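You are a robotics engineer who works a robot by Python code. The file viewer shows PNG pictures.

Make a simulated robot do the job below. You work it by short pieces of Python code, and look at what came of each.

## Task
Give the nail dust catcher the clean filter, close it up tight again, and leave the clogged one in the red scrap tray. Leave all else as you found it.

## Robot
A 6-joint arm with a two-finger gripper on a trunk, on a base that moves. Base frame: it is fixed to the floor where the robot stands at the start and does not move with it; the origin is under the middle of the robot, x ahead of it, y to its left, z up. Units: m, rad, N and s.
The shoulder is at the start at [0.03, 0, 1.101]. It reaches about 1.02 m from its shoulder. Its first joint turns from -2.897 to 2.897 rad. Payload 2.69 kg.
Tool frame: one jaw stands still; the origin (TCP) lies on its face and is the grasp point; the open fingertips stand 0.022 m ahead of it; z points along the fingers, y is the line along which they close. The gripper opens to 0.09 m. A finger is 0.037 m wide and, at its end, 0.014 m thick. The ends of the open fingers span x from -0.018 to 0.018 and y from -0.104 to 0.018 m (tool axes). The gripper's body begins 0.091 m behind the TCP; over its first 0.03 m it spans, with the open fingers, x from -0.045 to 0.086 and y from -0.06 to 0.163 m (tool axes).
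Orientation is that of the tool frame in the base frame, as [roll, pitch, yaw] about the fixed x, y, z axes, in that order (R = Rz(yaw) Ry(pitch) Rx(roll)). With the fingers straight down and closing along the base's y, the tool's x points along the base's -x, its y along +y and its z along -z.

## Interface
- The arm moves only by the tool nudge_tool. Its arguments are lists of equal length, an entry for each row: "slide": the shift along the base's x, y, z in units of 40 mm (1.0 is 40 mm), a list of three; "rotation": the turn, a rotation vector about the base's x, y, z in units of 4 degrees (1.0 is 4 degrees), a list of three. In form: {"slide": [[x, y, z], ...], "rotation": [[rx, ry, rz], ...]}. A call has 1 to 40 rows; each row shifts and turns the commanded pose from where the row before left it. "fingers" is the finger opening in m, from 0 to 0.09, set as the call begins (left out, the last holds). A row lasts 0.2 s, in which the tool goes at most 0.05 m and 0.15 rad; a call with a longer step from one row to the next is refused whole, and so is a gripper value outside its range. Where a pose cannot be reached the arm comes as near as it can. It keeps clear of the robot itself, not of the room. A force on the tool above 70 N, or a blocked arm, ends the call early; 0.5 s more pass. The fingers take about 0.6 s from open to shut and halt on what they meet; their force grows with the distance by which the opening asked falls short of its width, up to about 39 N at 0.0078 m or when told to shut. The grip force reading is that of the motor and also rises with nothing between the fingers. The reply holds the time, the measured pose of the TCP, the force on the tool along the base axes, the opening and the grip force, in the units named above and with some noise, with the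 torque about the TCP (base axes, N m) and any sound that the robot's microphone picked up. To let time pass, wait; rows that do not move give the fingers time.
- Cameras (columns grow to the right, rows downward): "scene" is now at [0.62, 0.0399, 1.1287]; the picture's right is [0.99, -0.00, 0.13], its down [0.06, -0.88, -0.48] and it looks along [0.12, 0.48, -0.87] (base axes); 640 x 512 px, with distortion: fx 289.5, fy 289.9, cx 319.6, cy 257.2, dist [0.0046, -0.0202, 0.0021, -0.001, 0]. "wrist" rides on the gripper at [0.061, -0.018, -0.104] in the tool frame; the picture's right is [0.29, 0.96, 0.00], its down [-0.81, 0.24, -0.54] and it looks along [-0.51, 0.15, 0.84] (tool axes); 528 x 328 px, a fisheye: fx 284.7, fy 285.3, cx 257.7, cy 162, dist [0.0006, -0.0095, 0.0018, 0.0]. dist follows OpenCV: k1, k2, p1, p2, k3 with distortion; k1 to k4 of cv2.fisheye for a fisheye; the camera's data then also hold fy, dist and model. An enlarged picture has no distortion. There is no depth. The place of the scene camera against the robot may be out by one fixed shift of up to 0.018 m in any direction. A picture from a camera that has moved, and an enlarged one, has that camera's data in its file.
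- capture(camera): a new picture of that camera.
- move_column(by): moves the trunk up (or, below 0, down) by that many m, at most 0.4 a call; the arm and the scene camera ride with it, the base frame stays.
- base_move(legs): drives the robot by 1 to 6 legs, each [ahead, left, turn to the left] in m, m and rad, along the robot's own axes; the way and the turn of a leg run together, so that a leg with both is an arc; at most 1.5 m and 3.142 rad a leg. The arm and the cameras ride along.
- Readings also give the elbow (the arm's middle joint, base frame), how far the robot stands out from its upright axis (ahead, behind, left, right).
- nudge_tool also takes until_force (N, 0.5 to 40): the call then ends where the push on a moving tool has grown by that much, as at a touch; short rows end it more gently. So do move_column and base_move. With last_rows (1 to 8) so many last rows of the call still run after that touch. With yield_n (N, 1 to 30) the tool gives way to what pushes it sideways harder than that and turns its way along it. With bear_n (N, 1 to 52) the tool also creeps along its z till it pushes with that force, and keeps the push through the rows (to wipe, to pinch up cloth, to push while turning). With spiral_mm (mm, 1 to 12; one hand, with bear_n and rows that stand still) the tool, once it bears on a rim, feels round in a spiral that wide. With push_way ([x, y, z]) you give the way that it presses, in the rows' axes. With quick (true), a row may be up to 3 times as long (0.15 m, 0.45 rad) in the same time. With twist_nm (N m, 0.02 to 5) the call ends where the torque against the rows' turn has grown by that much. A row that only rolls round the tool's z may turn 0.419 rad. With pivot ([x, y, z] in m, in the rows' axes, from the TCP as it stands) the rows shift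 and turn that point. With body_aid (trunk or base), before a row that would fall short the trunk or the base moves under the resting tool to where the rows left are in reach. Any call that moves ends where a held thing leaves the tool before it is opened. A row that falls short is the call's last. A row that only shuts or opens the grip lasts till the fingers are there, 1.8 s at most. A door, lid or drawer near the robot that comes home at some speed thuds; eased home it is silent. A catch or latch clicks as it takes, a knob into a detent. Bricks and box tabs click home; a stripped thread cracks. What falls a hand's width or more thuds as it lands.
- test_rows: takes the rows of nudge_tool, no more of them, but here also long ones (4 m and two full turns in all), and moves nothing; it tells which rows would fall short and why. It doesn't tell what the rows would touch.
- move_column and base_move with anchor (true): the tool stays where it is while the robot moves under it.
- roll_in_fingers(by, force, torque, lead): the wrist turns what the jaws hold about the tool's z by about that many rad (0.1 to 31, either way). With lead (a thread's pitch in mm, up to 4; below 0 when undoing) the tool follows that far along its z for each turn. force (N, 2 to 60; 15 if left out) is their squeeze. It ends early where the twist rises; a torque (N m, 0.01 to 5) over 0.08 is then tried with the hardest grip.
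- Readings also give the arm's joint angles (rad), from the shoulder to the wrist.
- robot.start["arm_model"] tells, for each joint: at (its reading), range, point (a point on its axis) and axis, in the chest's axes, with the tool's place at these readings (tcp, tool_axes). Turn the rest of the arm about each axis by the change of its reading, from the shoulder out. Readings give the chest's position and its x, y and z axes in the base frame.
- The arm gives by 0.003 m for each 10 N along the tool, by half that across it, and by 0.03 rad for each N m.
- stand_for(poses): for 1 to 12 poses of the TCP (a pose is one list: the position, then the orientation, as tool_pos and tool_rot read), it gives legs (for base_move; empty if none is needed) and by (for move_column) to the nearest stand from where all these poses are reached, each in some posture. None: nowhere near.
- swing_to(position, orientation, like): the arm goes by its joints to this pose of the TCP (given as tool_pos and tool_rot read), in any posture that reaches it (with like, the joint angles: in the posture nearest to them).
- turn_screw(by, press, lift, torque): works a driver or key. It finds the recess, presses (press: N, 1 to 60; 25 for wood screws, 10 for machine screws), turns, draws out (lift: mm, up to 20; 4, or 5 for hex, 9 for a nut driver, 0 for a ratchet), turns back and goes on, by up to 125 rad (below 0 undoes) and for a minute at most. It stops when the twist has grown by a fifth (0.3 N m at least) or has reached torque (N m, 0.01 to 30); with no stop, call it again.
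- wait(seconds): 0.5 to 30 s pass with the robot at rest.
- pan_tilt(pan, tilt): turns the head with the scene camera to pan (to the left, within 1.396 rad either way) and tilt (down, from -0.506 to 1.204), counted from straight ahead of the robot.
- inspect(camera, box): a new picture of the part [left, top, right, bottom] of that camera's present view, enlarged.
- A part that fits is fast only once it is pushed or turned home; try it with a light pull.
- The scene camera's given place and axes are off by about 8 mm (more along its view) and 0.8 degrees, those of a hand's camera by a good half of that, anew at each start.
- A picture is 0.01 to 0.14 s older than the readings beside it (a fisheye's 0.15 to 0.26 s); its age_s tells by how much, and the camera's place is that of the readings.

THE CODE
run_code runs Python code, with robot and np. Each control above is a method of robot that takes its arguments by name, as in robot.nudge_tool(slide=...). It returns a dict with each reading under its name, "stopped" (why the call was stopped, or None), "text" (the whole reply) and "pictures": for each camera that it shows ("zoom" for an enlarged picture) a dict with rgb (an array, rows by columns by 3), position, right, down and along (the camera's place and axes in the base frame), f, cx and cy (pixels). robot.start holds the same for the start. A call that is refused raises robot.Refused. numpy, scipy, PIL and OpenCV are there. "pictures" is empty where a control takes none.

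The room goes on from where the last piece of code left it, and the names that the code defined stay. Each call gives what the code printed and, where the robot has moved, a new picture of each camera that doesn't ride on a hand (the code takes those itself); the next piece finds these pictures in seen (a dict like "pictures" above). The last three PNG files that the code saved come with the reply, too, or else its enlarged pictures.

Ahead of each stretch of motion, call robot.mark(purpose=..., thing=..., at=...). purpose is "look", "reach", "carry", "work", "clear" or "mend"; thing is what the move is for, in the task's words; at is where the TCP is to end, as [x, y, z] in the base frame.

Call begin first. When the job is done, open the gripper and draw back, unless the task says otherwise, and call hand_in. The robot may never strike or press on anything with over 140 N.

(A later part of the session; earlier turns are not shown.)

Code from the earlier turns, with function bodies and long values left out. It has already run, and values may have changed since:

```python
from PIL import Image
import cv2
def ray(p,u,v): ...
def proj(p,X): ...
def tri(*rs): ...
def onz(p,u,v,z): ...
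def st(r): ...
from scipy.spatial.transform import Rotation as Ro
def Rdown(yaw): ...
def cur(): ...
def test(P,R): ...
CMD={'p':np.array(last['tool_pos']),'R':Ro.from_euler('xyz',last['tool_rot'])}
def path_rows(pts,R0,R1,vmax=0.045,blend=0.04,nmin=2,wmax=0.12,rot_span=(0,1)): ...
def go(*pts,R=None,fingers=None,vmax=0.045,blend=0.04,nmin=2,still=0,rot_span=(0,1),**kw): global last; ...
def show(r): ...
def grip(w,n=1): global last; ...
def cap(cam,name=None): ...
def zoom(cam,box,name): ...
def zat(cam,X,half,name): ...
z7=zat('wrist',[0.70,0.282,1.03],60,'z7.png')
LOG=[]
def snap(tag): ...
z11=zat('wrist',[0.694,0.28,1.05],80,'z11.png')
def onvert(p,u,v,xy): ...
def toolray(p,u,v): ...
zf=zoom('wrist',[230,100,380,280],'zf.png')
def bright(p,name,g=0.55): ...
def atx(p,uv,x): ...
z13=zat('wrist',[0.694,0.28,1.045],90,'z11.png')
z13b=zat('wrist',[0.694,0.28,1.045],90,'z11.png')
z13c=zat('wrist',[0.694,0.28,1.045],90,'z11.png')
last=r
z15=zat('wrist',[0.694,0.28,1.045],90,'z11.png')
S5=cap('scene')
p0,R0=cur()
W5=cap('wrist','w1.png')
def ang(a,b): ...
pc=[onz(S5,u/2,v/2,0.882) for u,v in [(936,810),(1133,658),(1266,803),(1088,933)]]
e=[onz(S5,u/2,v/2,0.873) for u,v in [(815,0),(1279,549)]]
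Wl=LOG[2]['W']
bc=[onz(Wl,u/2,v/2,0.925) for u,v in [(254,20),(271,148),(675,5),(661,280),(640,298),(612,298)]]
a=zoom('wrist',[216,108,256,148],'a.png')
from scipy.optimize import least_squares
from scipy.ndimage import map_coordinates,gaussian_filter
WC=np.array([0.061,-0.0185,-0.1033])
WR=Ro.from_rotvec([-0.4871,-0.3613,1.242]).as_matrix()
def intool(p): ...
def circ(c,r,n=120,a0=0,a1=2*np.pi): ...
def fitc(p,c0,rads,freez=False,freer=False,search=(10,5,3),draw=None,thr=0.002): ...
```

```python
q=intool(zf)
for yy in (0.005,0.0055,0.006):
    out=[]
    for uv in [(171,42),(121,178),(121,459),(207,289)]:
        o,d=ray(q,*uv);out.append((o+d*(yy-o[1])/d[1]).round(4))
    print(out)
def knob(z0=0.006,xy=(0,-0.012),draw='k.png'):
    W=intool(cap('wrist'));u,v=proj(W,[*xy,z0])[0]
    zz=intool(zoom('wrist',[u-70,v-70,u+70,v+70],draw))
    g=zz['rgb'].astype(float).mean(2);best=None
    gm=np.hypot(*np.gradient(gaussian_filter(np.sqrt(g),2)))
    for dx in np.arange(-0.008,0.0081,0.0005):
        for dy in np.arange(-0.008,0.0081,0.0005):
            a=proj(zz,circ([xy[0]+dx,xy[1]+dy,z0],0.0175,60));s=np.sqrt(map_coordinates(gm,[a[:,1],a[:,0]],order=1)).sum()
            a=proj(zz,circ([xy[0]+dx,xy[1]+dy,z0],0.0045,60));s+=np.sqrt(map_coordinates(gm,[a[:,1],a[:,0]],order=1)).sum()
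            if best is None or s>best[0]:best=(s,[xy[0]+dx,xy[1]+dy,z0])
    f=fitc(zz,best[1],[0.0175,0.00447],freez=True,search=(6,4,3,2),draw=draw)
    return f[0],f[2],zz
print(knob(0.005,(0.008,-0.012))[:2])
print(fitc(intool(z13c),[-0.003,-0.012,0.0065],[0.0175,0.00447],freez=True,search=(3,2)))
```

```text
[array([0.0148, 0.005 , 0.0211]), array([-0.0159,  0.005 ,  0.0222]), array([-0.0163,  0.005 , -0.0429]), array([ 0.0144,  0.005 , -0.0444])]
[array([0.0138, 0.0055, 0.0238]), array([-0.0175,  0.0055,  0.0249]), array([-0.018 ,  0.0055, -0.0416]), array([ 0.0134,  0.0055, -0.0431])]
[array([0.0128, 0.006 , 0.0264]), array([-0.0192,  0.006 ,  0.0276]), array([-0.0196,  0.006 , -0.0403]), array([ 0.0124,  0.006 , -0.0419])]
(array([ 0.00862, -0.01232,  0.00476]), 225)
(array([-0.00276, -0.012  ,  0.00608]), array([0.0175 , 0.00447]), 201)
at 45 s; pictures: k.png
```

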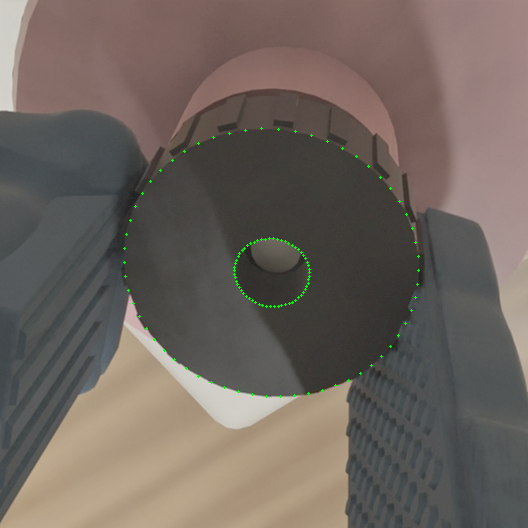

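```python
CAL=np.array([0.002,-0.0055,-0.0025])
D4=np.radians(4)
p0,R0=cur()
YAW=2.632
CMD['p']=p0.copy();CMD['R']=Rdown(YAW)
def prof(total,mx):
    n=3
    while True:
        k=np.arange(n)+0.5;w=np.minimum(1,np.minimum(k,n-k)/2.0);w/=w.sum()
        if w.max()*abs(total)<=mx: return w
        n+=1
def rows_call(rows,pivot_tool,fingers=None,**kw):
    # rows: (shift of the pivot in m, turn about base z in rad)
    global last,YAW
    pv=Rdown(YAW).apply(pivot_tool)
    if fingers is not None: kw['fingers']=fingers
    r=robot.nudge_tool(slide=[list(np.array(s,float)/0.04) for s,a in rows],rotation=[[0,0,a/D4] for s,a in rows],pivot=list(pv),**kw);last=r
    A=CMD['p']+pv+sum(np.array(s,float) for s,a in rows);Y=YAW+sum(a for s,a in rows)
    if r['stopped']:
        j=r['joint angles'];Y=-0.467-j[0]-j[6];m=(r['tool_rot'][2]-np.pi-Y+np.pi)%(2*np.pi)-np.pi;YAW=Y+m;CMD['p']=np.array(r['tool_pos'])
    else:
        YAW=Y;CMD['p']=A-Rdown(YAW).apply(pivot_tool)
    CMD['R']=Rdown(YAW);show(r);print('  cmd',CMD['p'].round(4),round(YAW,3));return r
Z3=np.zeros(3)
k=np.array([0.00862,-0.01232,0])+CAL
sh=Rdown(YAW).apply([k[0],k[1]+0.0225,0])
AX=CMD['p']+Rdown(YAW).apply([k[0],k[1],0]);print('axis',AX)
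tot=-2.65-YAW
rows=[(Z3,0),(Z3,0),(sh*.3,0),(sh*.4,0),(sh*.3,0)]+[(Z3,tot*w) for w in prof(tot,0.3)]
robot.mark(purpose='work',thing='knob of the nail dust catcher',at=list(AX-Rdown(-2.65).apply([0,-0.0225,0])))
try: r=rows_call(rows,[0,-0.0225,0],fingers=0.044)
except robot.Refused as ex: print('refused',ex)
kk=knob(0.005,(-0.002,-0.017));print(kk[0]+CAL,kk[1])
```

```text
axis [0.69676364 0.27617518 1.0526    ]
refused row 7 steps farther than a row can; nothing moved
[-0.00878 -0.03016  0.00495] 122
at 45 s; pictures: scene, k.png
```

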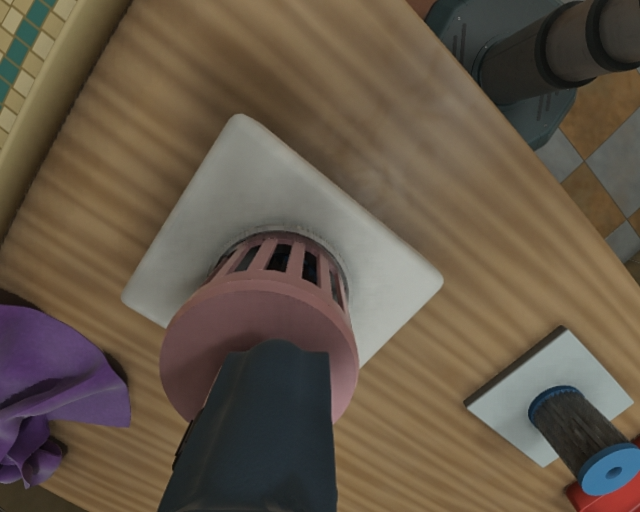

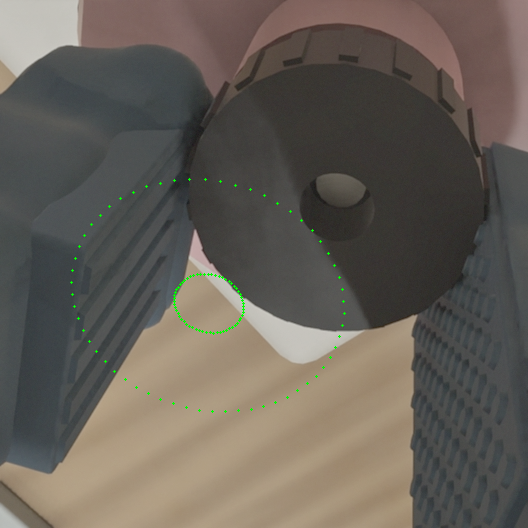

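```python
rows=[(Z3,0),(Z3,0),(sh*.3,0),(sh*.4,0),(sh*.3,0)]+[(Z3,tot*w) for w in prof(tot,0.26)]
robot.mark(purpose='work',thing='knob of the nail dust catcher',at=list(AX-Rdown(-2.65).apply([0,-0.0225,0])))
r=rows_call(rows,[0,-0.0225,0],fingers=0.044,quick=True)
kk=knob(0.005,(-0.002,-0.017));print(kk[0]+CAL,kk[1])
```

```text
t: 51.4 | tool_pos: [0.7092, 0.2573, 1.0521] | tool_rot: [-3.13, 0.01, 0.49] | wrist_force: [-0.1, -0.3, 0.3] | ft_torque: [-0.01, -0.02, 0.02] | width: 0.0436 | gripper_force: 0.1 | joint angles: [-0.45, 0.766, 0.0, 1.538, 0.007, 0.846, 2.63] | joints allow a turn about the tool's z of: [0.349, -5.585] | chest position: [0.0702, 0.2789, 1.249]
  cmd [0.7074 0.2563 1.0526] -2.65
[-0.00182 -0.02308  0.00265] 223
at 51 s; pictures: scene, k.png
```

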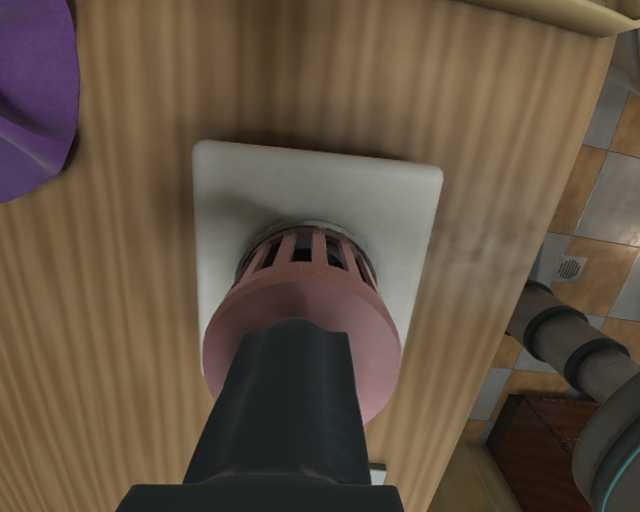

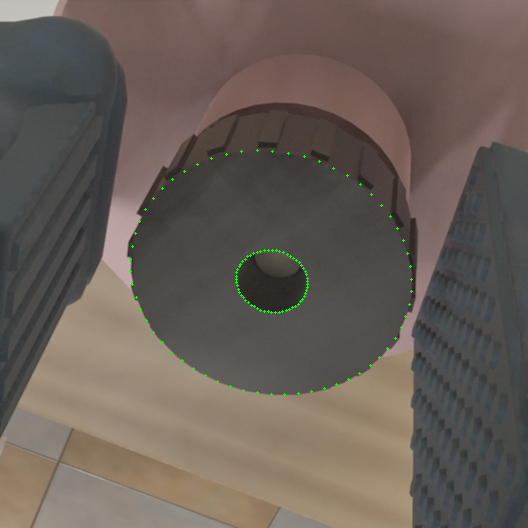

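```python
p0,R0=cur()
corr=(Rdown(YAW)*R0.inv()).as_rotvec();corr[2]=0;print('tilt',corr)
CMD['p']=np.array([0.7092,0.257,1.0522])
k=kk[0]+CAL
sh=Rdown(YAW).apply([k[0],k[1]+0.0176,0])+[0,0,0.001]
robot.mark(purpose='work',thing='knob of the nail dust catcher',at=list(CMD['p']+sh))
ws=[.3,.4,.3,0,0,0]
r=robot.nudge_tool(slide=[list(sh*w/0.04) for w in ws],rotation=[list(corr*0.9*w/D4) for w in ws],fingers=0.029);last=r;show(r)
CMD['p']=CMD['p']+sh
kk=knob(0.006,(-0.002,-0.012));print(kk[0]+CAL,kk[1])
if np.linalg.norm(r['wrist_force'])<6:
    tot=2.65-YAW
    rows=[(np.array([0,0,0.002])*w,tot*w) for w in prof(tot,0.2)]+[(Z3,0)]*3
    AX=CMD['p']+Rdown(YAW).apply([0,-0.0176,0]);print('axis',AX)
    robot.mark(purpose='work',thing='knob of the nail dust catcher',at=list(AX-Rdown(2.65).apply([0,-0.0176,0])+[0,0,0.002]))
    r=rows_call(rows,[0,-0.0176,0],quick=True,twist_nm=0.25)
    kk=knob(0.006,(-0.002,-0.012));print(kk[0]+CAL,kk[1])
```

```text
tilt [-0.00551092 -0.01428338  0.        ]
t: 52.6 | tool_pos: [0.7054, 0.2593, 1.0524] | tool_rot: [3.141, -0.004, 0.487] | wrist_force: [2.6, 0.6, 0.0] | mean force: [2.06, 1.12, 0.01] | ft_torque: [0.1, 0.01, -0.03] | width: 0.0327 | gripper_force: 15.0 | joint angles: [-0.459, 0.749, 0.0, 1.573, 0.002, 0.81, 2.644] | joints allow a turn about the tool's z of: [0.349, -5.585] | chest position: [0.0711, 0.2795, 1.2497]
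[-0.00073 -0.01785  0.00196] 235
axis [0.69670106 0.27648782 1.0532    ]
t: 59.1 | tool_pos: [0.6898, 0.2628, 1.0575] | tool_rot: [-3.14, -0.002, -0.486] | wrist_force: [4.5, 2.0, -2.4] | mean force: [4.43, 3.13, -2.85] | ft_torque: [-0.03, -0.01, -0.08] | width: 0.0311 | gripper_force: 9.7 | joint angles: [-0.461, 0.712, 0.0, 1.632, -0.002, 0.791, -2.66] | joints allow a turn about the tool's z of: [5.585, -0.349] | chest position: [0.0712, 0.28, 1.2497]
  cmd [0.6884 0.261  1.0552] 2.65
[-0.00307 -0.017    0.00445] 217
at 59 s; pictures: scene, k.png
```

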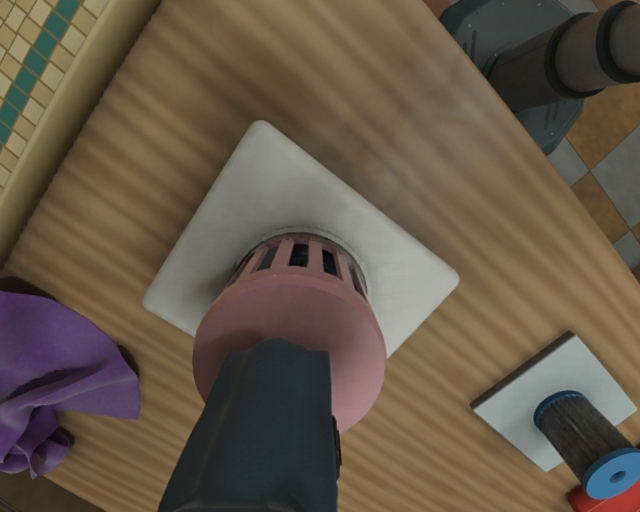

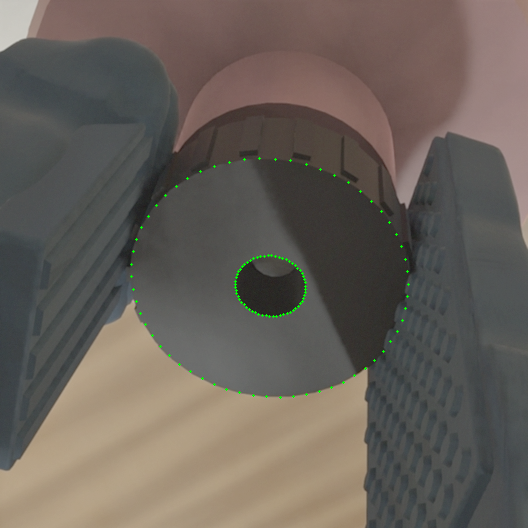

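```python
def studdepth(zz,c):
    g=gaussian_filter(zz['rgb'].astype(float).mean(2),1);best=[]
    for d in np.arange(0.003,0.016,0.0001):
        a=proj(zz,circ(c+[0,0,d],0.0030,15,np.pi-0.45,np.pi+0.25));b=proj(zz,circ(c+[0,0,d],0.0034,15,np.pi-0.45,np.pi+0.25))
        best.append(((map_coordinates(g,[a[:,1],a[:,0]],order=1)-map_coordinates(g,[b[:,1],b[:,0]],order=1)).mean(),round(d,4)))
    return max(best)
print('start',studdepth(intool(z13c),np.array([-0.00276,-0.012,0.00608])))
print('2.69',studdepth(intool(z15),np.array([0.00862,-0.01232,0.00476])))
print('8.0',studdepth(kk[2],kk[0]))
S6=cap('scene')
bc=[onz(S6,*uv,0.925) for uv in [(260,121),(459,279),(143,302)]];print(bc,ang(bc[0],bc[1]),ang(bc[0],bc[2]))
```

```text
start (np.float64(11.591998170412664), np.float64(0.0065))
2.69 (np.float64(7.301928730629764), np.float64(0.0071))
8.0 (np.float64(14.990256870859561), np.float64(0.008))
[array([0.6749, 0.1631, 0.925 ]), array([0.6097, 0.3039, 0.925 ]), array([0.8028, 0.2207, 0.925 ])] 24.8 24.2
at 59 s; pictures: none, as the robot has not moved
```

```python
TURNED=7.99
robot.mark(purpose='work',thing='knob of the nail dust catcher',at=list(AX-Rdown(-2.65).apply([0,-0.0225,0])))
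sh=Rdown(YAW).apply([0,0.0049,0])+[0,0,-0.002]
tot=-2.65
rows=[(Z3,0),(Z3,0),(sh*.5,0),(sh*.5,0)]+[(Z3,tot*w) for w in prof(tot,0.26)]
r=rows_call(rows,[0,-0.0225,0],fingers=0.044,quick=True)
def rep(xy=(-0.002,-0.017),z0=0.005):
    kk=knob(z0,xy);k=kk[0]+CAL
    print('   knob tool',k.round(4),kk[1],'world(cmd)',(CMD['p']+Rdown(YAW).apply(k)).round(4),'world(meas)',(cur()[0]+cur()[1].apply(k)).round(4),'stud',studdepth(kk[2],kk[0])[1]);return k
k=rep()
r=rows_call([(Z3,tot*w) for w in prof(tot,0.26)],[0,-0.0225,0],quick=True)
k=rep()
```

```text
t: 63.6 | tool_pos: [0.6968, 0.299, 1.0536] | tool_rot: [-3.141, -0.011, -3.136] | wrist_force: [0.2, -0.5, 0.5] | ft_torque: [0.0, 0.06, 0.02] | width: 0.0437 | gripper_force: 0.0 | joint angles: [-0.522, 0.74, 0.0, 1.587, 0.002, 0.82, 0.049] | joints allow a turn about the tool's z of: [2.967, -2.967] | chest position: [0.0707, 0.2784, 1.2486]
  cmd [0.6967 0.299  1.0532] -0.0
   knob tool [-0.0033 -0.022   0.0029] 224 world(cmd) [0.7    0.277  1.0503] world(meas) [0.7002 0.277  1.0506] stud 0.0079
t: 66.5 | tool_pos: [0.7071, 0.2558, 1.0528] | tool_rot: [-3.141, -0.001, 0.492] | wrist_force: [0.7, 0.4, -0.2] | ft_torque: [0.01, -0.02, -0.02] | width: 0.0437 | gripper_force: 0.0 | joint angles: [-0.45, 0.754, 0.0, 1.56, 0.002, 0.822, 2.63] | joints allow a turn about the tool's z of: [0.349, -5.585] | chest position: [0.0707, 0.278, 1.2486]
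  cmd [0.7073 0.2567 1.0532] -2.65
   knob tool [ 0.004  -0.025   0.0028] 221 world(cmd) [0.6991 0.2806 1.0503] world(meas) [0.6988 0.2797 1.05  ] stud 0.008
at 67 s; pictures: scene, k.png
```

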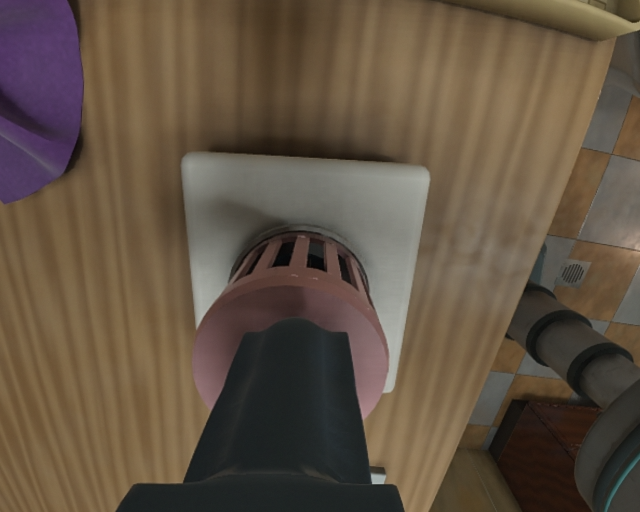

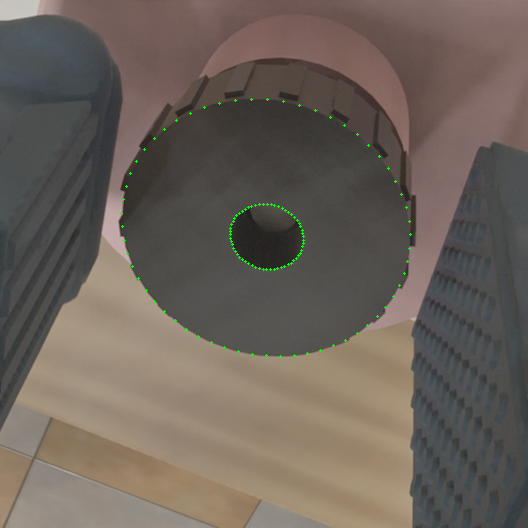

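```python
CAL=np.array([0.002,-0.004,-0.0025]);PG=[0,-0.0162,0];PO=[0,-0.0212,0]
k=k+[0,0.0015,0]
LEAD=0.00125/(2*np.pi)
def seize(k,zt=0.003,w=0.029):
    sh=Rdown(YAW).apply([k[0],k[1]-PG[1],k[2]-zt])
    return rows_call([(sh*a,0) for a in (.5,.5,0,0,0)],PG,fingers=w)
def turn(tot,extra=0,step=0.2,still=3,**kw):
    rows=[(np.array([0,0,LEAD*tot+extra])*w,tot*w) for w in prof(tot,step)]+[(Z3,0)]*still
    if step>0.15: kw['quick']=True
    return rows_call(rows,PG,**kw)
AX=CMD['p']+Rdown(YAW).apply([k[0],k[1],0])
robot.mark(purpose='work',thing='knob of the nail dust catcher',at=list(AX-Rdown(2.65).apply(PG)))
r=seize(k);k=rep((-0.002,-0.012))
r=turn(2.65,twist_nm=0.25);k=rep((-0.002,-0.012))
if np.linalg.norm(r['mean force'])<4:
    r=turn(2.65,twist_nm=0.25);k=rep((-0.002,-0.012))
```

```text
t: 67.9 | tool_pos: [0.7051, 0.2621, 1.0527] | tool_rot: [3.139, 0.0, 0.492] | wrist_force: [-4.2, -4.3, 0.2] | mean force: [-3.94, -2.64, -0.08] | ft_torque: [0.02, 0.16, 0.03] | width: 0.0315 | gripper_force: 14.1 | joint angles: [-0.466, 0.752, 0.0, 1.564, -0.005, 0.82, 2.653] | joints allow a turn about the tool's z of: [0.349, -5.585] | chest position: [0.0702, 0.2788, 1.2509]
  cmd [0.7074 0.265  1.0534] -2.65
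   knob tool [ 0.0019 -0.0161  0.002 ] 222 world(cmd) [0.7015 0.28   1.0514] world(meas) [0.6992 0.2771 1.0507] stud 0.0134
t: 71.8 | tool_pos: [0.7001, 0.2936, 1.0534] | tool_rot: [-3.141, -0.01, -3.138] | wrist_force: [-0.1, -4.0, 0.0] | mean force: [-0.21, -3.35, -0.03] | ft_torque: [-0.03, -0.03, 0.03] | width: 0.0307 | gripper_force: 11.3 | joint angles: [-0.515, 0.745, 0.0, 1.574, 0.0, 0.826, 0.044] | joints allow a turn about the tool's z of: [2.967, -2.967] | chest position: [0.0707, 0.2792, 1.2509]
  cmd [0.6998 0.2955 1.0539] -0.0
   knob tool [ 0.0001 -0.0156  0.0018] 222 world(cmd) [0.6996 0.2799 1.052 ] world(meas) [0.7    0.278  1.0516] stud 0.0084
t: 75.7 | tool_pos: [0.6924, 0.2653, 1.0551] | tool_rot: [3.136, 0.0, -0.491] | wrist_force: [0.3, 0.2, -0.4] | mean force: [0.67, -0.22, 0.33] | ft_torque: [0.03, 0.0, 0.03] | width: 0.0307 | gripper_force: 10.4 | joint angles: [-0.468, 0.724, 0.0, 1.616, -0.007, 0.799, -2.646] | joints allow a turn about the tool's z of: [5.585, -0.349] | chest position: [0.0714, 0.2787, 1.2495]
  cmd [0.6921 0.265  1.0544] 2.65
   knob tool [-0.0001 -0.0155  0.0023] 226 world(cmd) [0.6993 0.2787 1.0521] world(meas) [0.6996 0.279  1.0527] stud 0.0138
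at 76 s; pictures: scene, k.png
```

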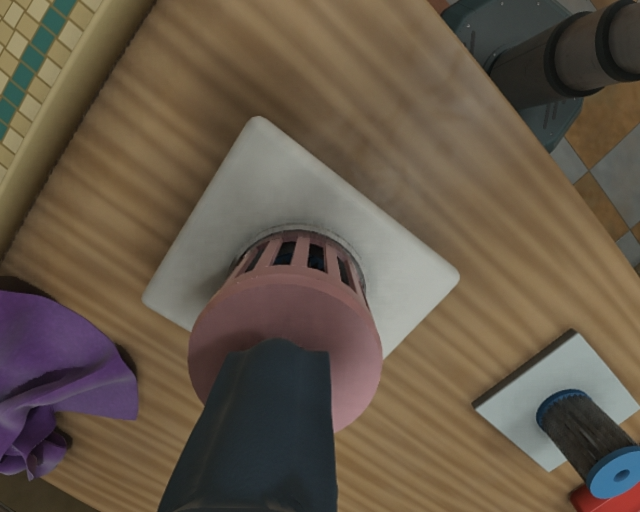

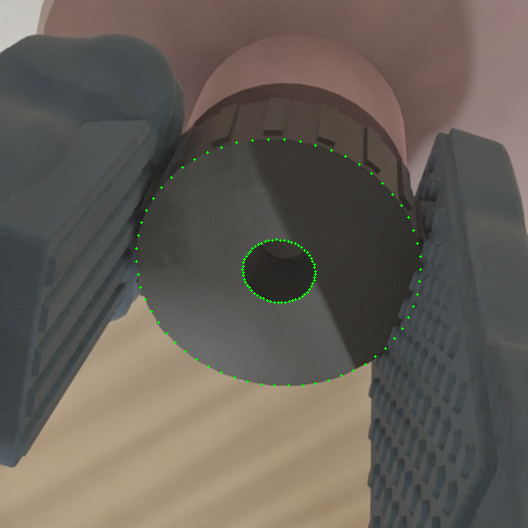

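```python
TURNED+=5.3
AX=np.array([0.6995,0.2784]);PG=[0,-0.0158,0];PO=[0,-0.0208,0]
ZK0=1.0487
def back(y1,z):
    pv=CMD['p']+Rdown(YAW).apply(PO);sh=np.r_[AX,z]-pv;tot=y1-YAW
    sh2=Rdown(y1).apply(np.array(PO)-PG)
    rows=[(Z3,0),(Z3,0),(sh*.5,0),(sh*.5,0)]+[(Z3,tot*w) for w in prof(tot,0.3)]+[(sh2*.5,0),(sh2*.5,0)]
    return rows_call(rows,PO,fingers=0.043,quick=True)
def undo(pull=0.002):
    global TURNED
    robot.mark(purpose='work',thing='knob of the nail dust catcher',at=list(np.r_[AX,ZK0+(TURNED+5.4)*LEAD+0.002]-Rdown(2.7).apply(PG)))
    back(-2.7,ZK0+TURNED*LEAD+0.002)
    tot=5.4;ws=prof(tot,0.22);ex=np.zeros(len(ws));ex[-4:]=pull/4
    rows=[(Z3,0)]*3+[(np.array([0,0,LEAD*tot*w+e]),tot*w) for w,e in zip(ws,ex)]+[(Z3,0)]*2
    r=rows_call(rows,PG,fingers=0.028,quick=True,twist_nm=0.25);TURNED+=tot
    k=rep((-0.002,-0.012));return r,k
r,k=undo()
print(TURNED)
```

```text
t: 81.5 | tool_pos: [0.7062, 0.2631, 1.0527] | tool_rot: [3.141, -0.005, 0.447] | wrist_force: [0.8, -0.5, -0.2] | ft_torque: [0.01, 0.01, -0.01] | width: 0.0427 | gripper_force: 0.1 | joint angles: [-0.463, 0.75, 0.0, 1.567, 0.002, 0.813, 2.688] | joints allow a turn about the tool's z of: [0.175, -5.585] | chest position: [0.0712, 0.2787, 1.2495]
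  cmd [0.7063 0.2641 1.0533] -2.7
t: 84.1 | tool_pos: [0.7153, 0.2717, 1.0502] | tool_rot: [3.127, -0.008, 1.122] | wrist_force: [1.6, -0.8, -0.9] | ft_torque: [0.0, -0.27, 0.05] | width: 0.0311 | gripper_force: 12.1 | joint angles: [-0.475, 0.766, 0.0, 1.546, 0.002, 0.808, 2.028] | joints allow a turn about the tool's z of: [0.873, -4.887] | chest position: [0.0719, 0.2789, 1.2495] | stopped in row 9: the torque grew by the amount asked; the commanded pose is now the measured one
  cmd [0.7153 0.2717 1.0502] -2.02
   knob tool [-0.0002 -0.0163 -0.003 ] 225 world(cmd) [0.7005 0.2786 1.0532] world(meas) [0.7005 0.2786 1.0529] stud 0.0132
18.689999999999998
at 84 s; pictures: scene, k.png
```

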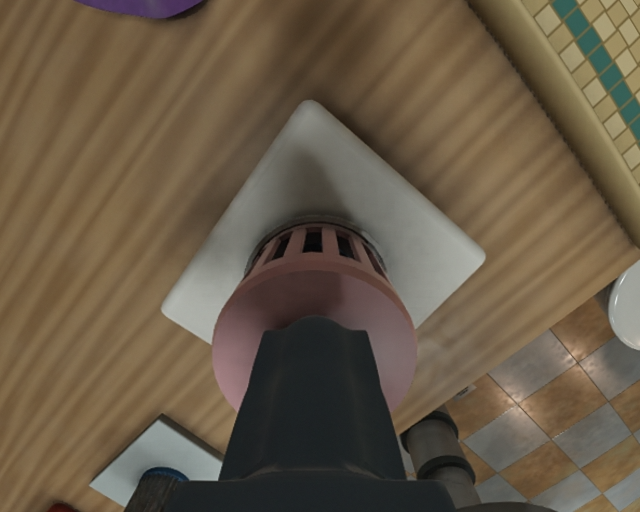

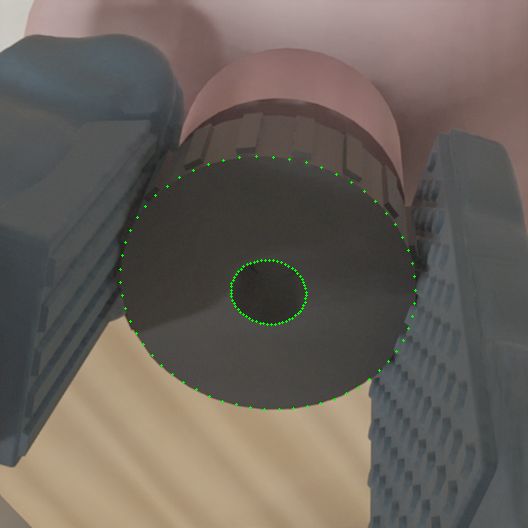

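```python
TURNED=13.29+0.68
r=robot.wait(seconds=0.6);last=r;print(r['text'])
a=zoom('wrist',[130,20,330,200],'a.png');bright(a,'a.png',0.5)
S7=cap('scene')
bc=[onz(S7,*uv,0.925) for uv in [(310,99),(486,256),(161,311)]];print(bc,ang(bc[0],bc[1]),ang(bc[0],bc[2]))
b=zoom('scene',[150,90,500,420],'b.png')
```

```text
t: 84.7
tool_pos: [0.7152, 0.2716, 1.05]
tool_rot: [3.127, -0.006, 1.119]
wrist_force: [0.7, 0.6, -0.5]
mean force: [1.35, -0.01, -0.06]
ft_torque: [0.0, -0.25, 0.01]
width: 0.0311
gripper_force: 11.9
joint angles: [-0.475, 0.766, 0.0, 1.546, 0.0, 0.81, 2.032]
elbow: [0.4033, 0.2702, 1.5164]
trunk travel left (down, up): [-0.319, 0.221]
robot x, y, heading: [0.066, 0.2757, -0.461]
stands out: [0.699, 0.27, 0.371, 0.27]
chest position: [0.0701, 0.2783, 1.2489]
chest axes: [[0.893, -0.45, -0.0038], [0.45, 0.893, -0.0018], [0.0042, -0.0001, 1.0]]
head pan, tilt: [0.0, 0.33]
[array([0.8126, 0.2304, 0.925 ]), array([0.6892, 0.172 , 0.925 ]), array([0.7444, 0.3734, 0.925 ])] 25.3 25.5
at 85 s; pictures: scene, a.png, b.png
```

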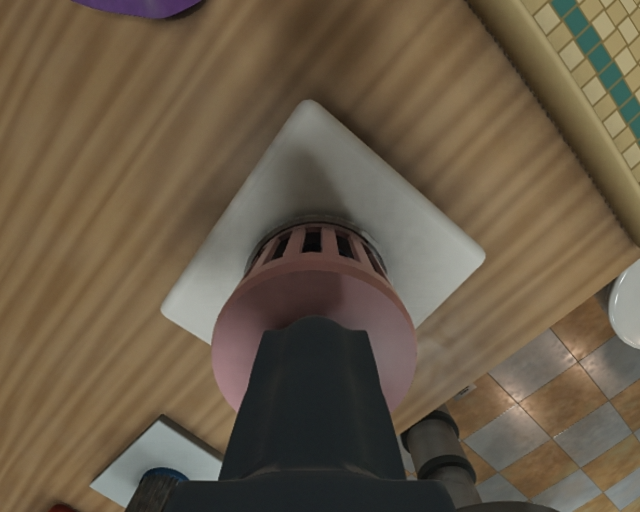

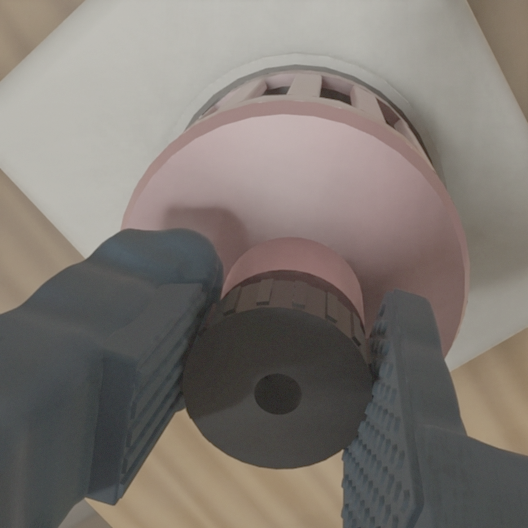

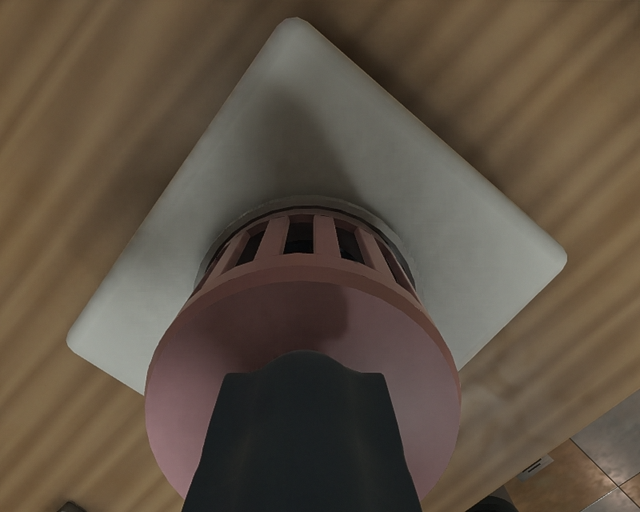

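```python
CMD['p']=np.array([0.7152,0.2716,1.0501]);YAW=-2.021;CMD['R']=Rdown(YAW)
corr=(Rdown(YAW)*cur()[1].inv()).as_rotvec();corr[2]=0;print(corr)
robot.mark(purpose='work',thing='knob of the nail dust catcher',at=[0.7152,0.2716,1.054])
ws=[.25]*4+[0,0,0];sh=np.array([0,0,0.004])
r=robot.nudge_tool(slide=[list(sh*w/0.04) for w in ws],rotation=[list(corr*0.45*w/D4) for w in ws],until_force=5);last=r;show(r)
CMD['p']=np.array(r['tool_pos']) if r['stopped'] else CMD['p']+sh
k=rep((-0.002,-0.012),0.0)
```

```text
[0.00096044 0.01574867 0.        ]
t: 86.2 | tool_pos: [0.7152, 0.2716, 1.0499] | tool_rot: [3.125, -0.006, 1.119] | wrist_force: [-1.5, 0.2, 0.6] | ft_torque: [-0.02, -0.1, 0.0] | width: 0.0311 | gripper_force: 11.8 | joint angles: [-0.476, 0.768, 0.0, 1.545, -0.002, 0.808, 2.033] | joints allow a turn about the tool's z of: [0.873, -5.061] | chest position: [0.0707, 0.2791, 1.2495] | stopped in row 5: the force on the tool changed by as much as was asked; the commanded pose now lies on the row's line, as far along as the tool got
   knob tool [-0.0002 -0.0162 -0.0032] 228 world(cmd) [0.7005 0.2785 1.0531] world(meas) [0.7005 0.2785 1.0528] stud 0.0131
at 86 s; pictures: scene, k.png
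```

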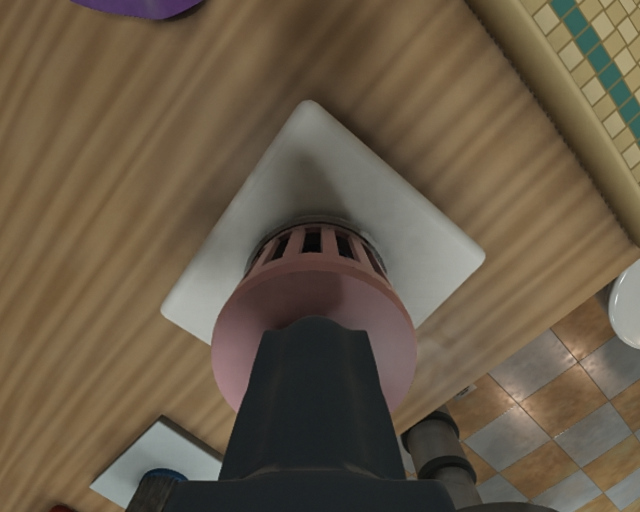

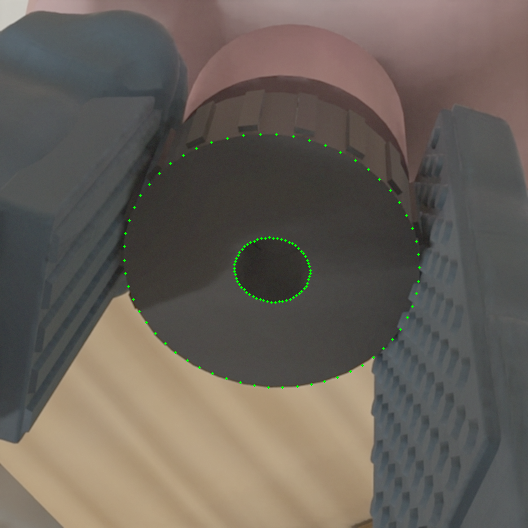

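```python
robot.mark(purpose='work',thing='knob of the nail dust catcher',at=list(np.r_[AX,1.057]-Rdown(-2.65).apply(PO)))
pv=CMD['p']+Rdown(YAW).apply(PO);sh=np.r_[AX,1.057]-pv;tot=-2.65-YAW
r=rows_call([(Z3,0),(Z3,0),(sh*.5,0),(sh*.5,0)]+[(Z3,tot*w) for w in prof(tot,0.14)],PO,fingers=0.043)
k=rep()
print((Rdown(YAW)*cur()[1].inv()).as_rotvec())
```

```text
t: 89.3 | tool_pos: [0.7076, 0.2595, 1.0559] | tool_rot: [3.125, -0.003, 0.486] | wrist_force: [-0.4, -0.3, 0.4] | ft_torque: [0.01, 0.02, 0.01] | width: 0.0427 | gripper_force: 0.0 | joint angles: [-0.463, 0.747, 0.0, 1.564, -0.017, 0.817, 2.663] | joints allow a turn about the tool's z of: [0.349, -5.585] | chest position: [0.0708, 0.2791, 1.2494]
  cmd [0.7093 0.2601 1.057 ] -2.65
   knob tool [ 0.0009 -0.0207  0.0038] 222 world(cmd) [0.7003 0.2787 1.0532] world(meas) [0.6988 0.2781 1.0518] stud 0.0143
[0.01324098 0.01043995 0.00561741]
at 89 s; pictures: scene, k.png
```

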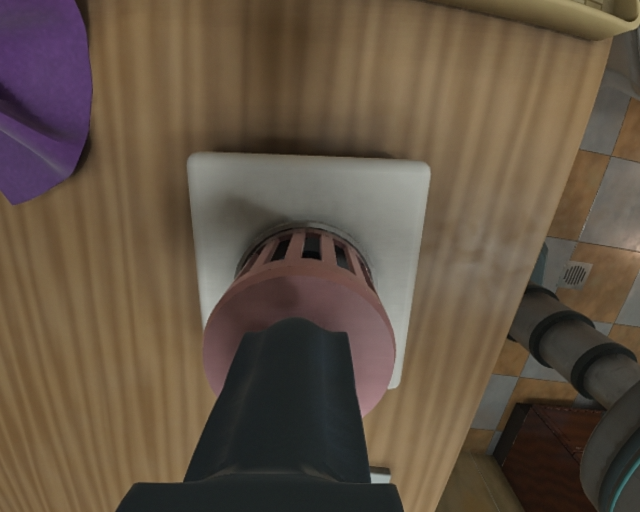

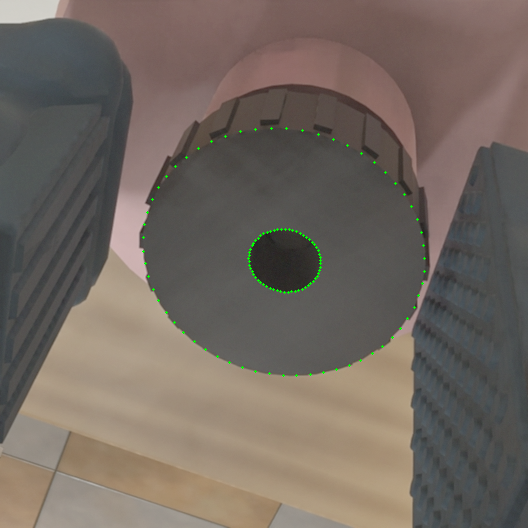

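```python
CMD['p']=np.array([0.7085,0.2598,1.0557])
corr=(Rdown(YAW)*cur()[1].inv()).as_rotvec();corr[2]=0
sh=Rdown(YAW).apply([k[0]-0.0005,k[1]-PG[1],k[2]-0.005])
robot.mark(purpose='work',thing='knob of the nail dust catcher',at=list(np.r_[AX,1.058]-Rdown(2.65).apply(PG)))
ws=[.5,.5,0,0,0]
r=robot.nudge_tool(slide=[list(sh*w/0.04) for w in ws],rotation=[list(corr*0.9*w/D4) for w in ws],fingers=0.028);last=r;show(r)
CMD['p']=CMD['p']+sh
k=rep((-0.002,-0.012),0.007)
if np.linalg.norm(r['mean force'])<4:
    r=turn(5.3,twist_nm=0.35);k=rep((-0.002,-0.012),0.007)
    TURNED+=YAW+2.65
print(TURNED)
```

```text
t: 90.3 | tool_pos: [0.7069, 0.263, 1.0569] | tool_rot: [3.139, -0.005, 0.484] | wrist_force: [0.0, -2.0, 0.2] | mean force: [-0.42, -1.92, 0.27] | ft_torque: [-0.11, 0.03, 0.01] | width: 0.0329 | gripper_force: 22.2 | joint angles: [-0.464, 0.747, 0.0, 1.564, 0.0, 0.824, 2.655] | joints allow a turn about the tool's z of: [0.349, -5.585] | chest position: [0.0711, 0.2786, 1.2494]
   knob tool [ 0.0006 -0.0164  0.0044] 229 world(cmd) [0.6993 0.2791 1.0526] world(meas) [0.6998 0.2778 1.0525] stud 0.0142
t: 96.8 | tool_pos: [0.6922, 0.265, 1.0573] | tool_rot: [-3.141, 0.001, -0.489] | wrist_force: [-0.7, 3.6, 0.2] | mean force: [-0.94, 2.97, -0.04] | ft_torque: [0.03, 0.07, 0.01] | width: 0.0329 | gripper_force: 23.0 | joint angles: [-0.464, 0.717, 0.0, 1.618, 0.002, 0.801, -2.656] | joints allow a turn about the tool's z of: [5.585, -0.349] | chest position: [0.0694, 0.2799, 1.2491]
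  cmd [0.6916 0.2643 1.058 ] 2.65
   knob tool [ 0.0004 -0.0165  0.0046] 233 world(cmd) [0.6998 0.2786 1.0534] world(meas) [0.7003 0.2793 1.0527] stud 0.0142
19.269999999999996
at 97 s; pictures: scene, k.png
```

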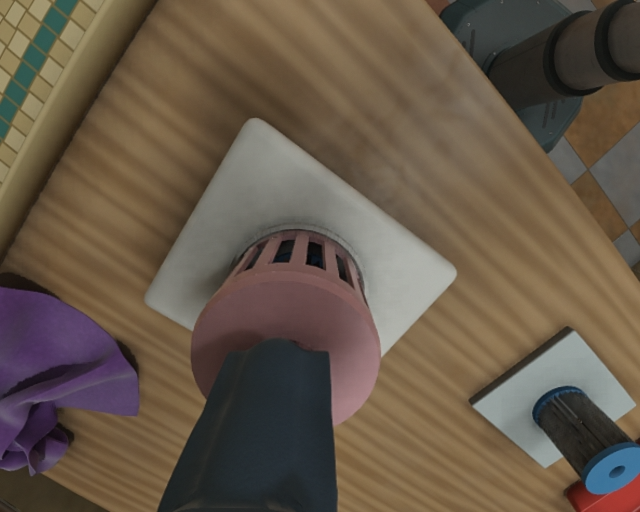

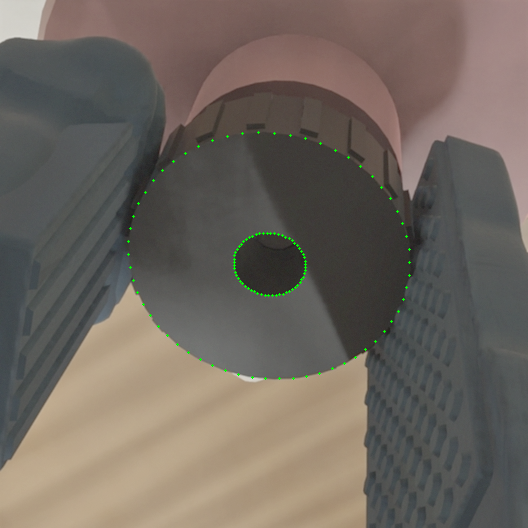

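```python
AX=np.array([0.6995,0.2784]);PG=[0,-0.0162,0];PO=[0,-0.0212,0]
def undo(pull=0.0015):
    global TURNED
    z=1.0493+TURNED*LEAD+0.005
    robot.mark(purpose='work',thing='knob of the nail dust catcher',at=list(np.r_[AX,z+0.002]-Rdown(2.7).apply(PG)))
    back(-2.7,z)
    tot=5.4;ws=prof(tot,0.2);ex=np.zeros(len(ws));ex[-3:]=pull/3
    rows=[(Z3,0)]*4+[(np.array([0,0,LEAD*tot*w+e]),tot*w) for w,e in zip(ws,ex)]+[(Z3,0)]*3
    r=rows_call(rows,PG,fingers=0.028,quick=True,twist_nm=0.35);TURNED+=YAW+2.7
    k=rep((-0.002,-0.012),0.007);print(TURNED);return r,k
r,k=undo()
```

```text
t: 102.7 | tool_pos: [0.7069, 0.2631, 1.0585] | tool_rot: [-3.138, -0.007, 0.439] | wrist_force: [0.2, 0.1, 0.1] | ft_torque: [-0.04, 0.01, 0.03] | width: 0.0427 | gripper_force: 0.0 | joint angles: [-0.461, 0.745, 0.0, 1.564, 0.007, 0.826, 2.691] | joints allow a turn about the tool's z of: [0.175, -5.585] | chest position: [0.0693, 0.2794, 1.2491]
  cmd [0.7064 0.2638 1.0581] -2.7
t: 110.5 | tool_pos: [0.6913, 0.2648, 1.0603] | tool_rot: [-3.137, -0.001, -0.439] | wrist_force: [-0.1, 3.5, 0.4] | mean force: [-0.01, 2.89, -0.04] | ft_torque: [0.04, -0.02, 0.0] | width: 0.0327 | gripper_force: 23.1 | joint angles: [-0.463, 0.716, 0.0, 1.616, 0.007, 0.803, -2.71] | joints allow a turn about the tool's z of: [5.585, -0.175] | chest position: [0.0694, 0.2799, 1.2491]
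  cmd [0.6926 0.2638 1.0607] 2.7
   knob tool [ 0.0004 -0.0165  0.0049] 227 world(cmd) [0.7    0.2785 1.0558] world(meas) [0.6987 0.2796 1.0554] stud 0.0142
24.669999999999998
at 111 s; pictures: scene, k.png
```

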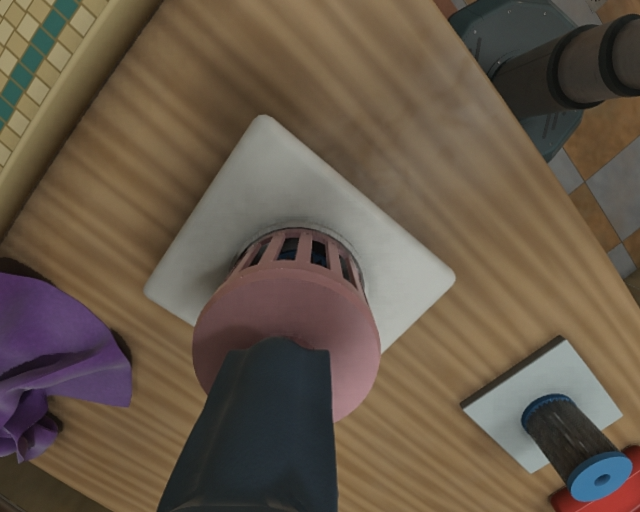

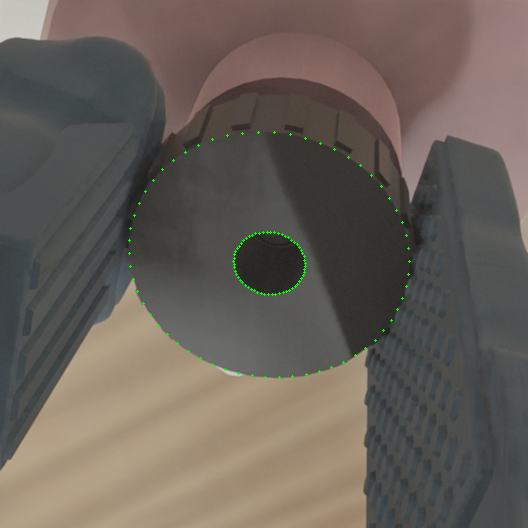

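```python
robot.mark(purpose='work',thing='knob of the nail dust catcher',at=list(CMD['p']+[0,0,0.0025]))
sh=np.array([0,0.0005,0.0025])
r=rows_call([(sh*.5,0)]*2+[(Z3,0)]*3,PG);k=rep((-0.002,-0.012),0.007)
```

```text
t: 111.6 | tool_pos: [0.6913, 0.2648, 1.0603] | tool_rot: [-3.138, -0.001, -0.439] | wrist_force: [3.1, 2.1, -5.3] | mean force: [2.99, 2.06, -5.01] | ft_torque: [0.0, 0.01, 0.01] | width: 0.0327 | gripper_force: 22.7 | joint angles: [-0.463, 0.714, 0.0, 1.621, 0.005, 0.801, -2.709] | joints allow a turn about the tool's z of: [5.585, -0.175] | chest position: [0.0726, 0.2795, 1.2485]
  cmd [0.6926 0.2643 1.0632] 2.7
   knob tool [ 0.0004 -0.0165  0.0049] 224 world(cmd) [0.7    0.279  1.0583] world(meas) [0.6987 0.2796 1.0554] stud 0.0142
at 112 s; pictures: scene, k.png
```

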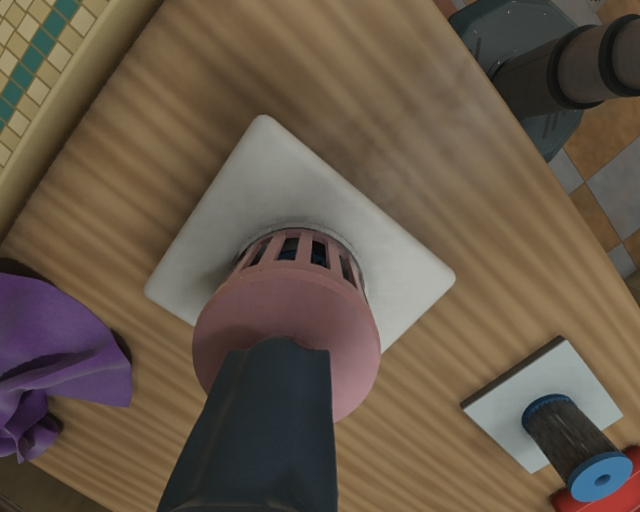

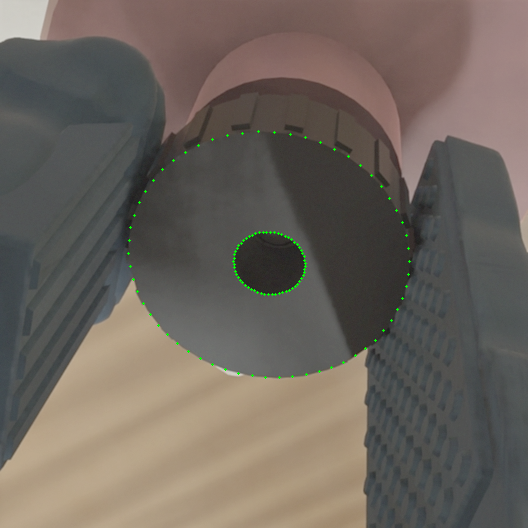

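```python
AX=np.array([0.6995,0.2787])
for i in range(2):
    r,k=undo(0.0035)
    if r['stopped'] or r['mean force'][2]>-1.5 or abs(k[0])>0.003 or not 0.002<k[2]<0.008: break
```

```text
t: 118.0 | tool_pos: [0.7056, 0.2631, 1.0582] | tool_rot: [3.141, -0.003, 0.441] | wrist_force: [0.4, 0.1, 0.5] | ft_torque: [-0.03, 0.03, 0.02] | width: 0.0429 | gripper_force: 0.1 | joint angles: [-0.463, 0.745, 0.0, 1.562, 0.002, 0.829, 2.697] | joints allow a turn about the tool's z of: [0.175, -5.585] | chest position: [0.0705, 0.2789, 1.2495]
  cmd [0.7064 0.2641 1.0592] -2.7
t: 125.7 | tool_pos: [0.6917, 0.2643, 1.0633] | tool_rot: [3.14, 0.0, -0.443] | wrist_force: [0.4, 0.2, 0.4] | mean force: [-0.45, 0.62, 0.0] | ft_torque: [-0.04, 0.06, 0.01] | width: 0.0323 | gripper_force: 19.4 | joint angles: [-0.464, 0.714, 0.0, 1.611, -0.002, 0.813, -2.7] | joints allow a turn about the tool's z of: [5.585, -0.175] | chest position: [0.0702, 0.279, 1.2495]
  cmd [0.6926 0.2641 1.0638] 2.7
   knob tool [ 0.0003 -0.0163  0.0034] 229 world(cmd) [0.6998 0.2787 1.0604] world(meas) [0.6989 0.2789 1.0599] stud 0.014
30.07
at 126 s; pictures: scene, k.png
```

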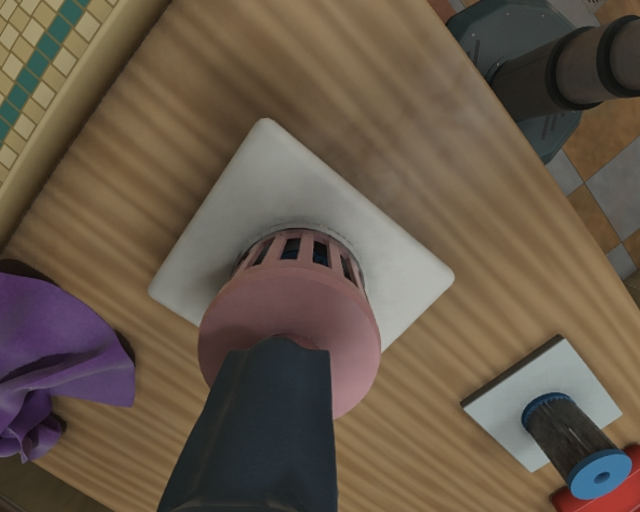

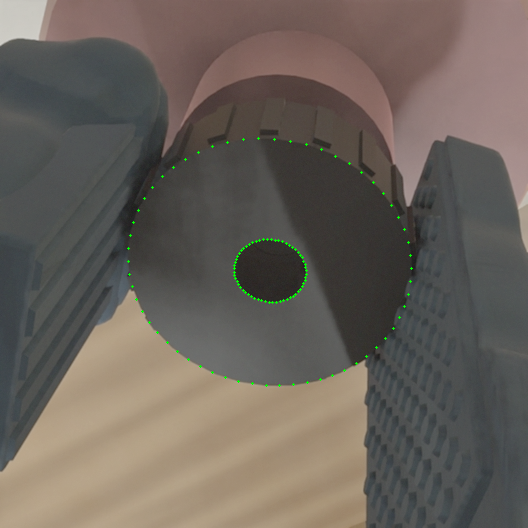

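```python
NUT_OFF=dict(cmd=CMD['p'].copy(),yaw=YAW,k=k.copy())
def goy(*pts,yaw=None,**kw):
    global YAW
    if yaw is not None: YAW=yaw
    return go(*pts,R=Rdown(YAW),**kw)
NUTP=np.array([0.685,0.475])
robot.mark(purpose='carry',thing='knob of the nail dust catcher',at=[*NUTP,0.90])
p=CMD['p']
r=goy([p[0],p[1],1.115],[*NUTP,1.085],[*NUTP,0.925],yaw=0.0,blend=[0.035,0.07],vmax=0.03,rot_span=(0.06,0.68))
k=rep((-0.002,-0.012),0.006)
d=snap('nut above table');cap('wrist','w1.png')
```

```text
t: 133.9 | tool_pos: [0.6846, 0.4748, 0.9228] | tool_rot: [-3.141, -0.009, -3.137] | wrist_force: [-0.4, -0.6, -1.0] | ft_torque: [0.01, -0.01, 0.03] | width: 0.0323 | gripper_force: 18.7 | joint angles: [-0.806, 1.004, 0.0, 1.477, 0.002, 0.667, 0.335] | joints allow a turn about the tool's z of: [2.618, -3.316] | chest position: [0.0706, 0.2807, 1.249]
   knob tool [ 0.0003 -0.0162  0.0032] 230 world(cmd) [0.6847 0.4588 0.9218] world(meas) [0.6843 0.4585 0.9196] stud 0.014
at 134 s; pictures: scene, k.png, w1.png
```

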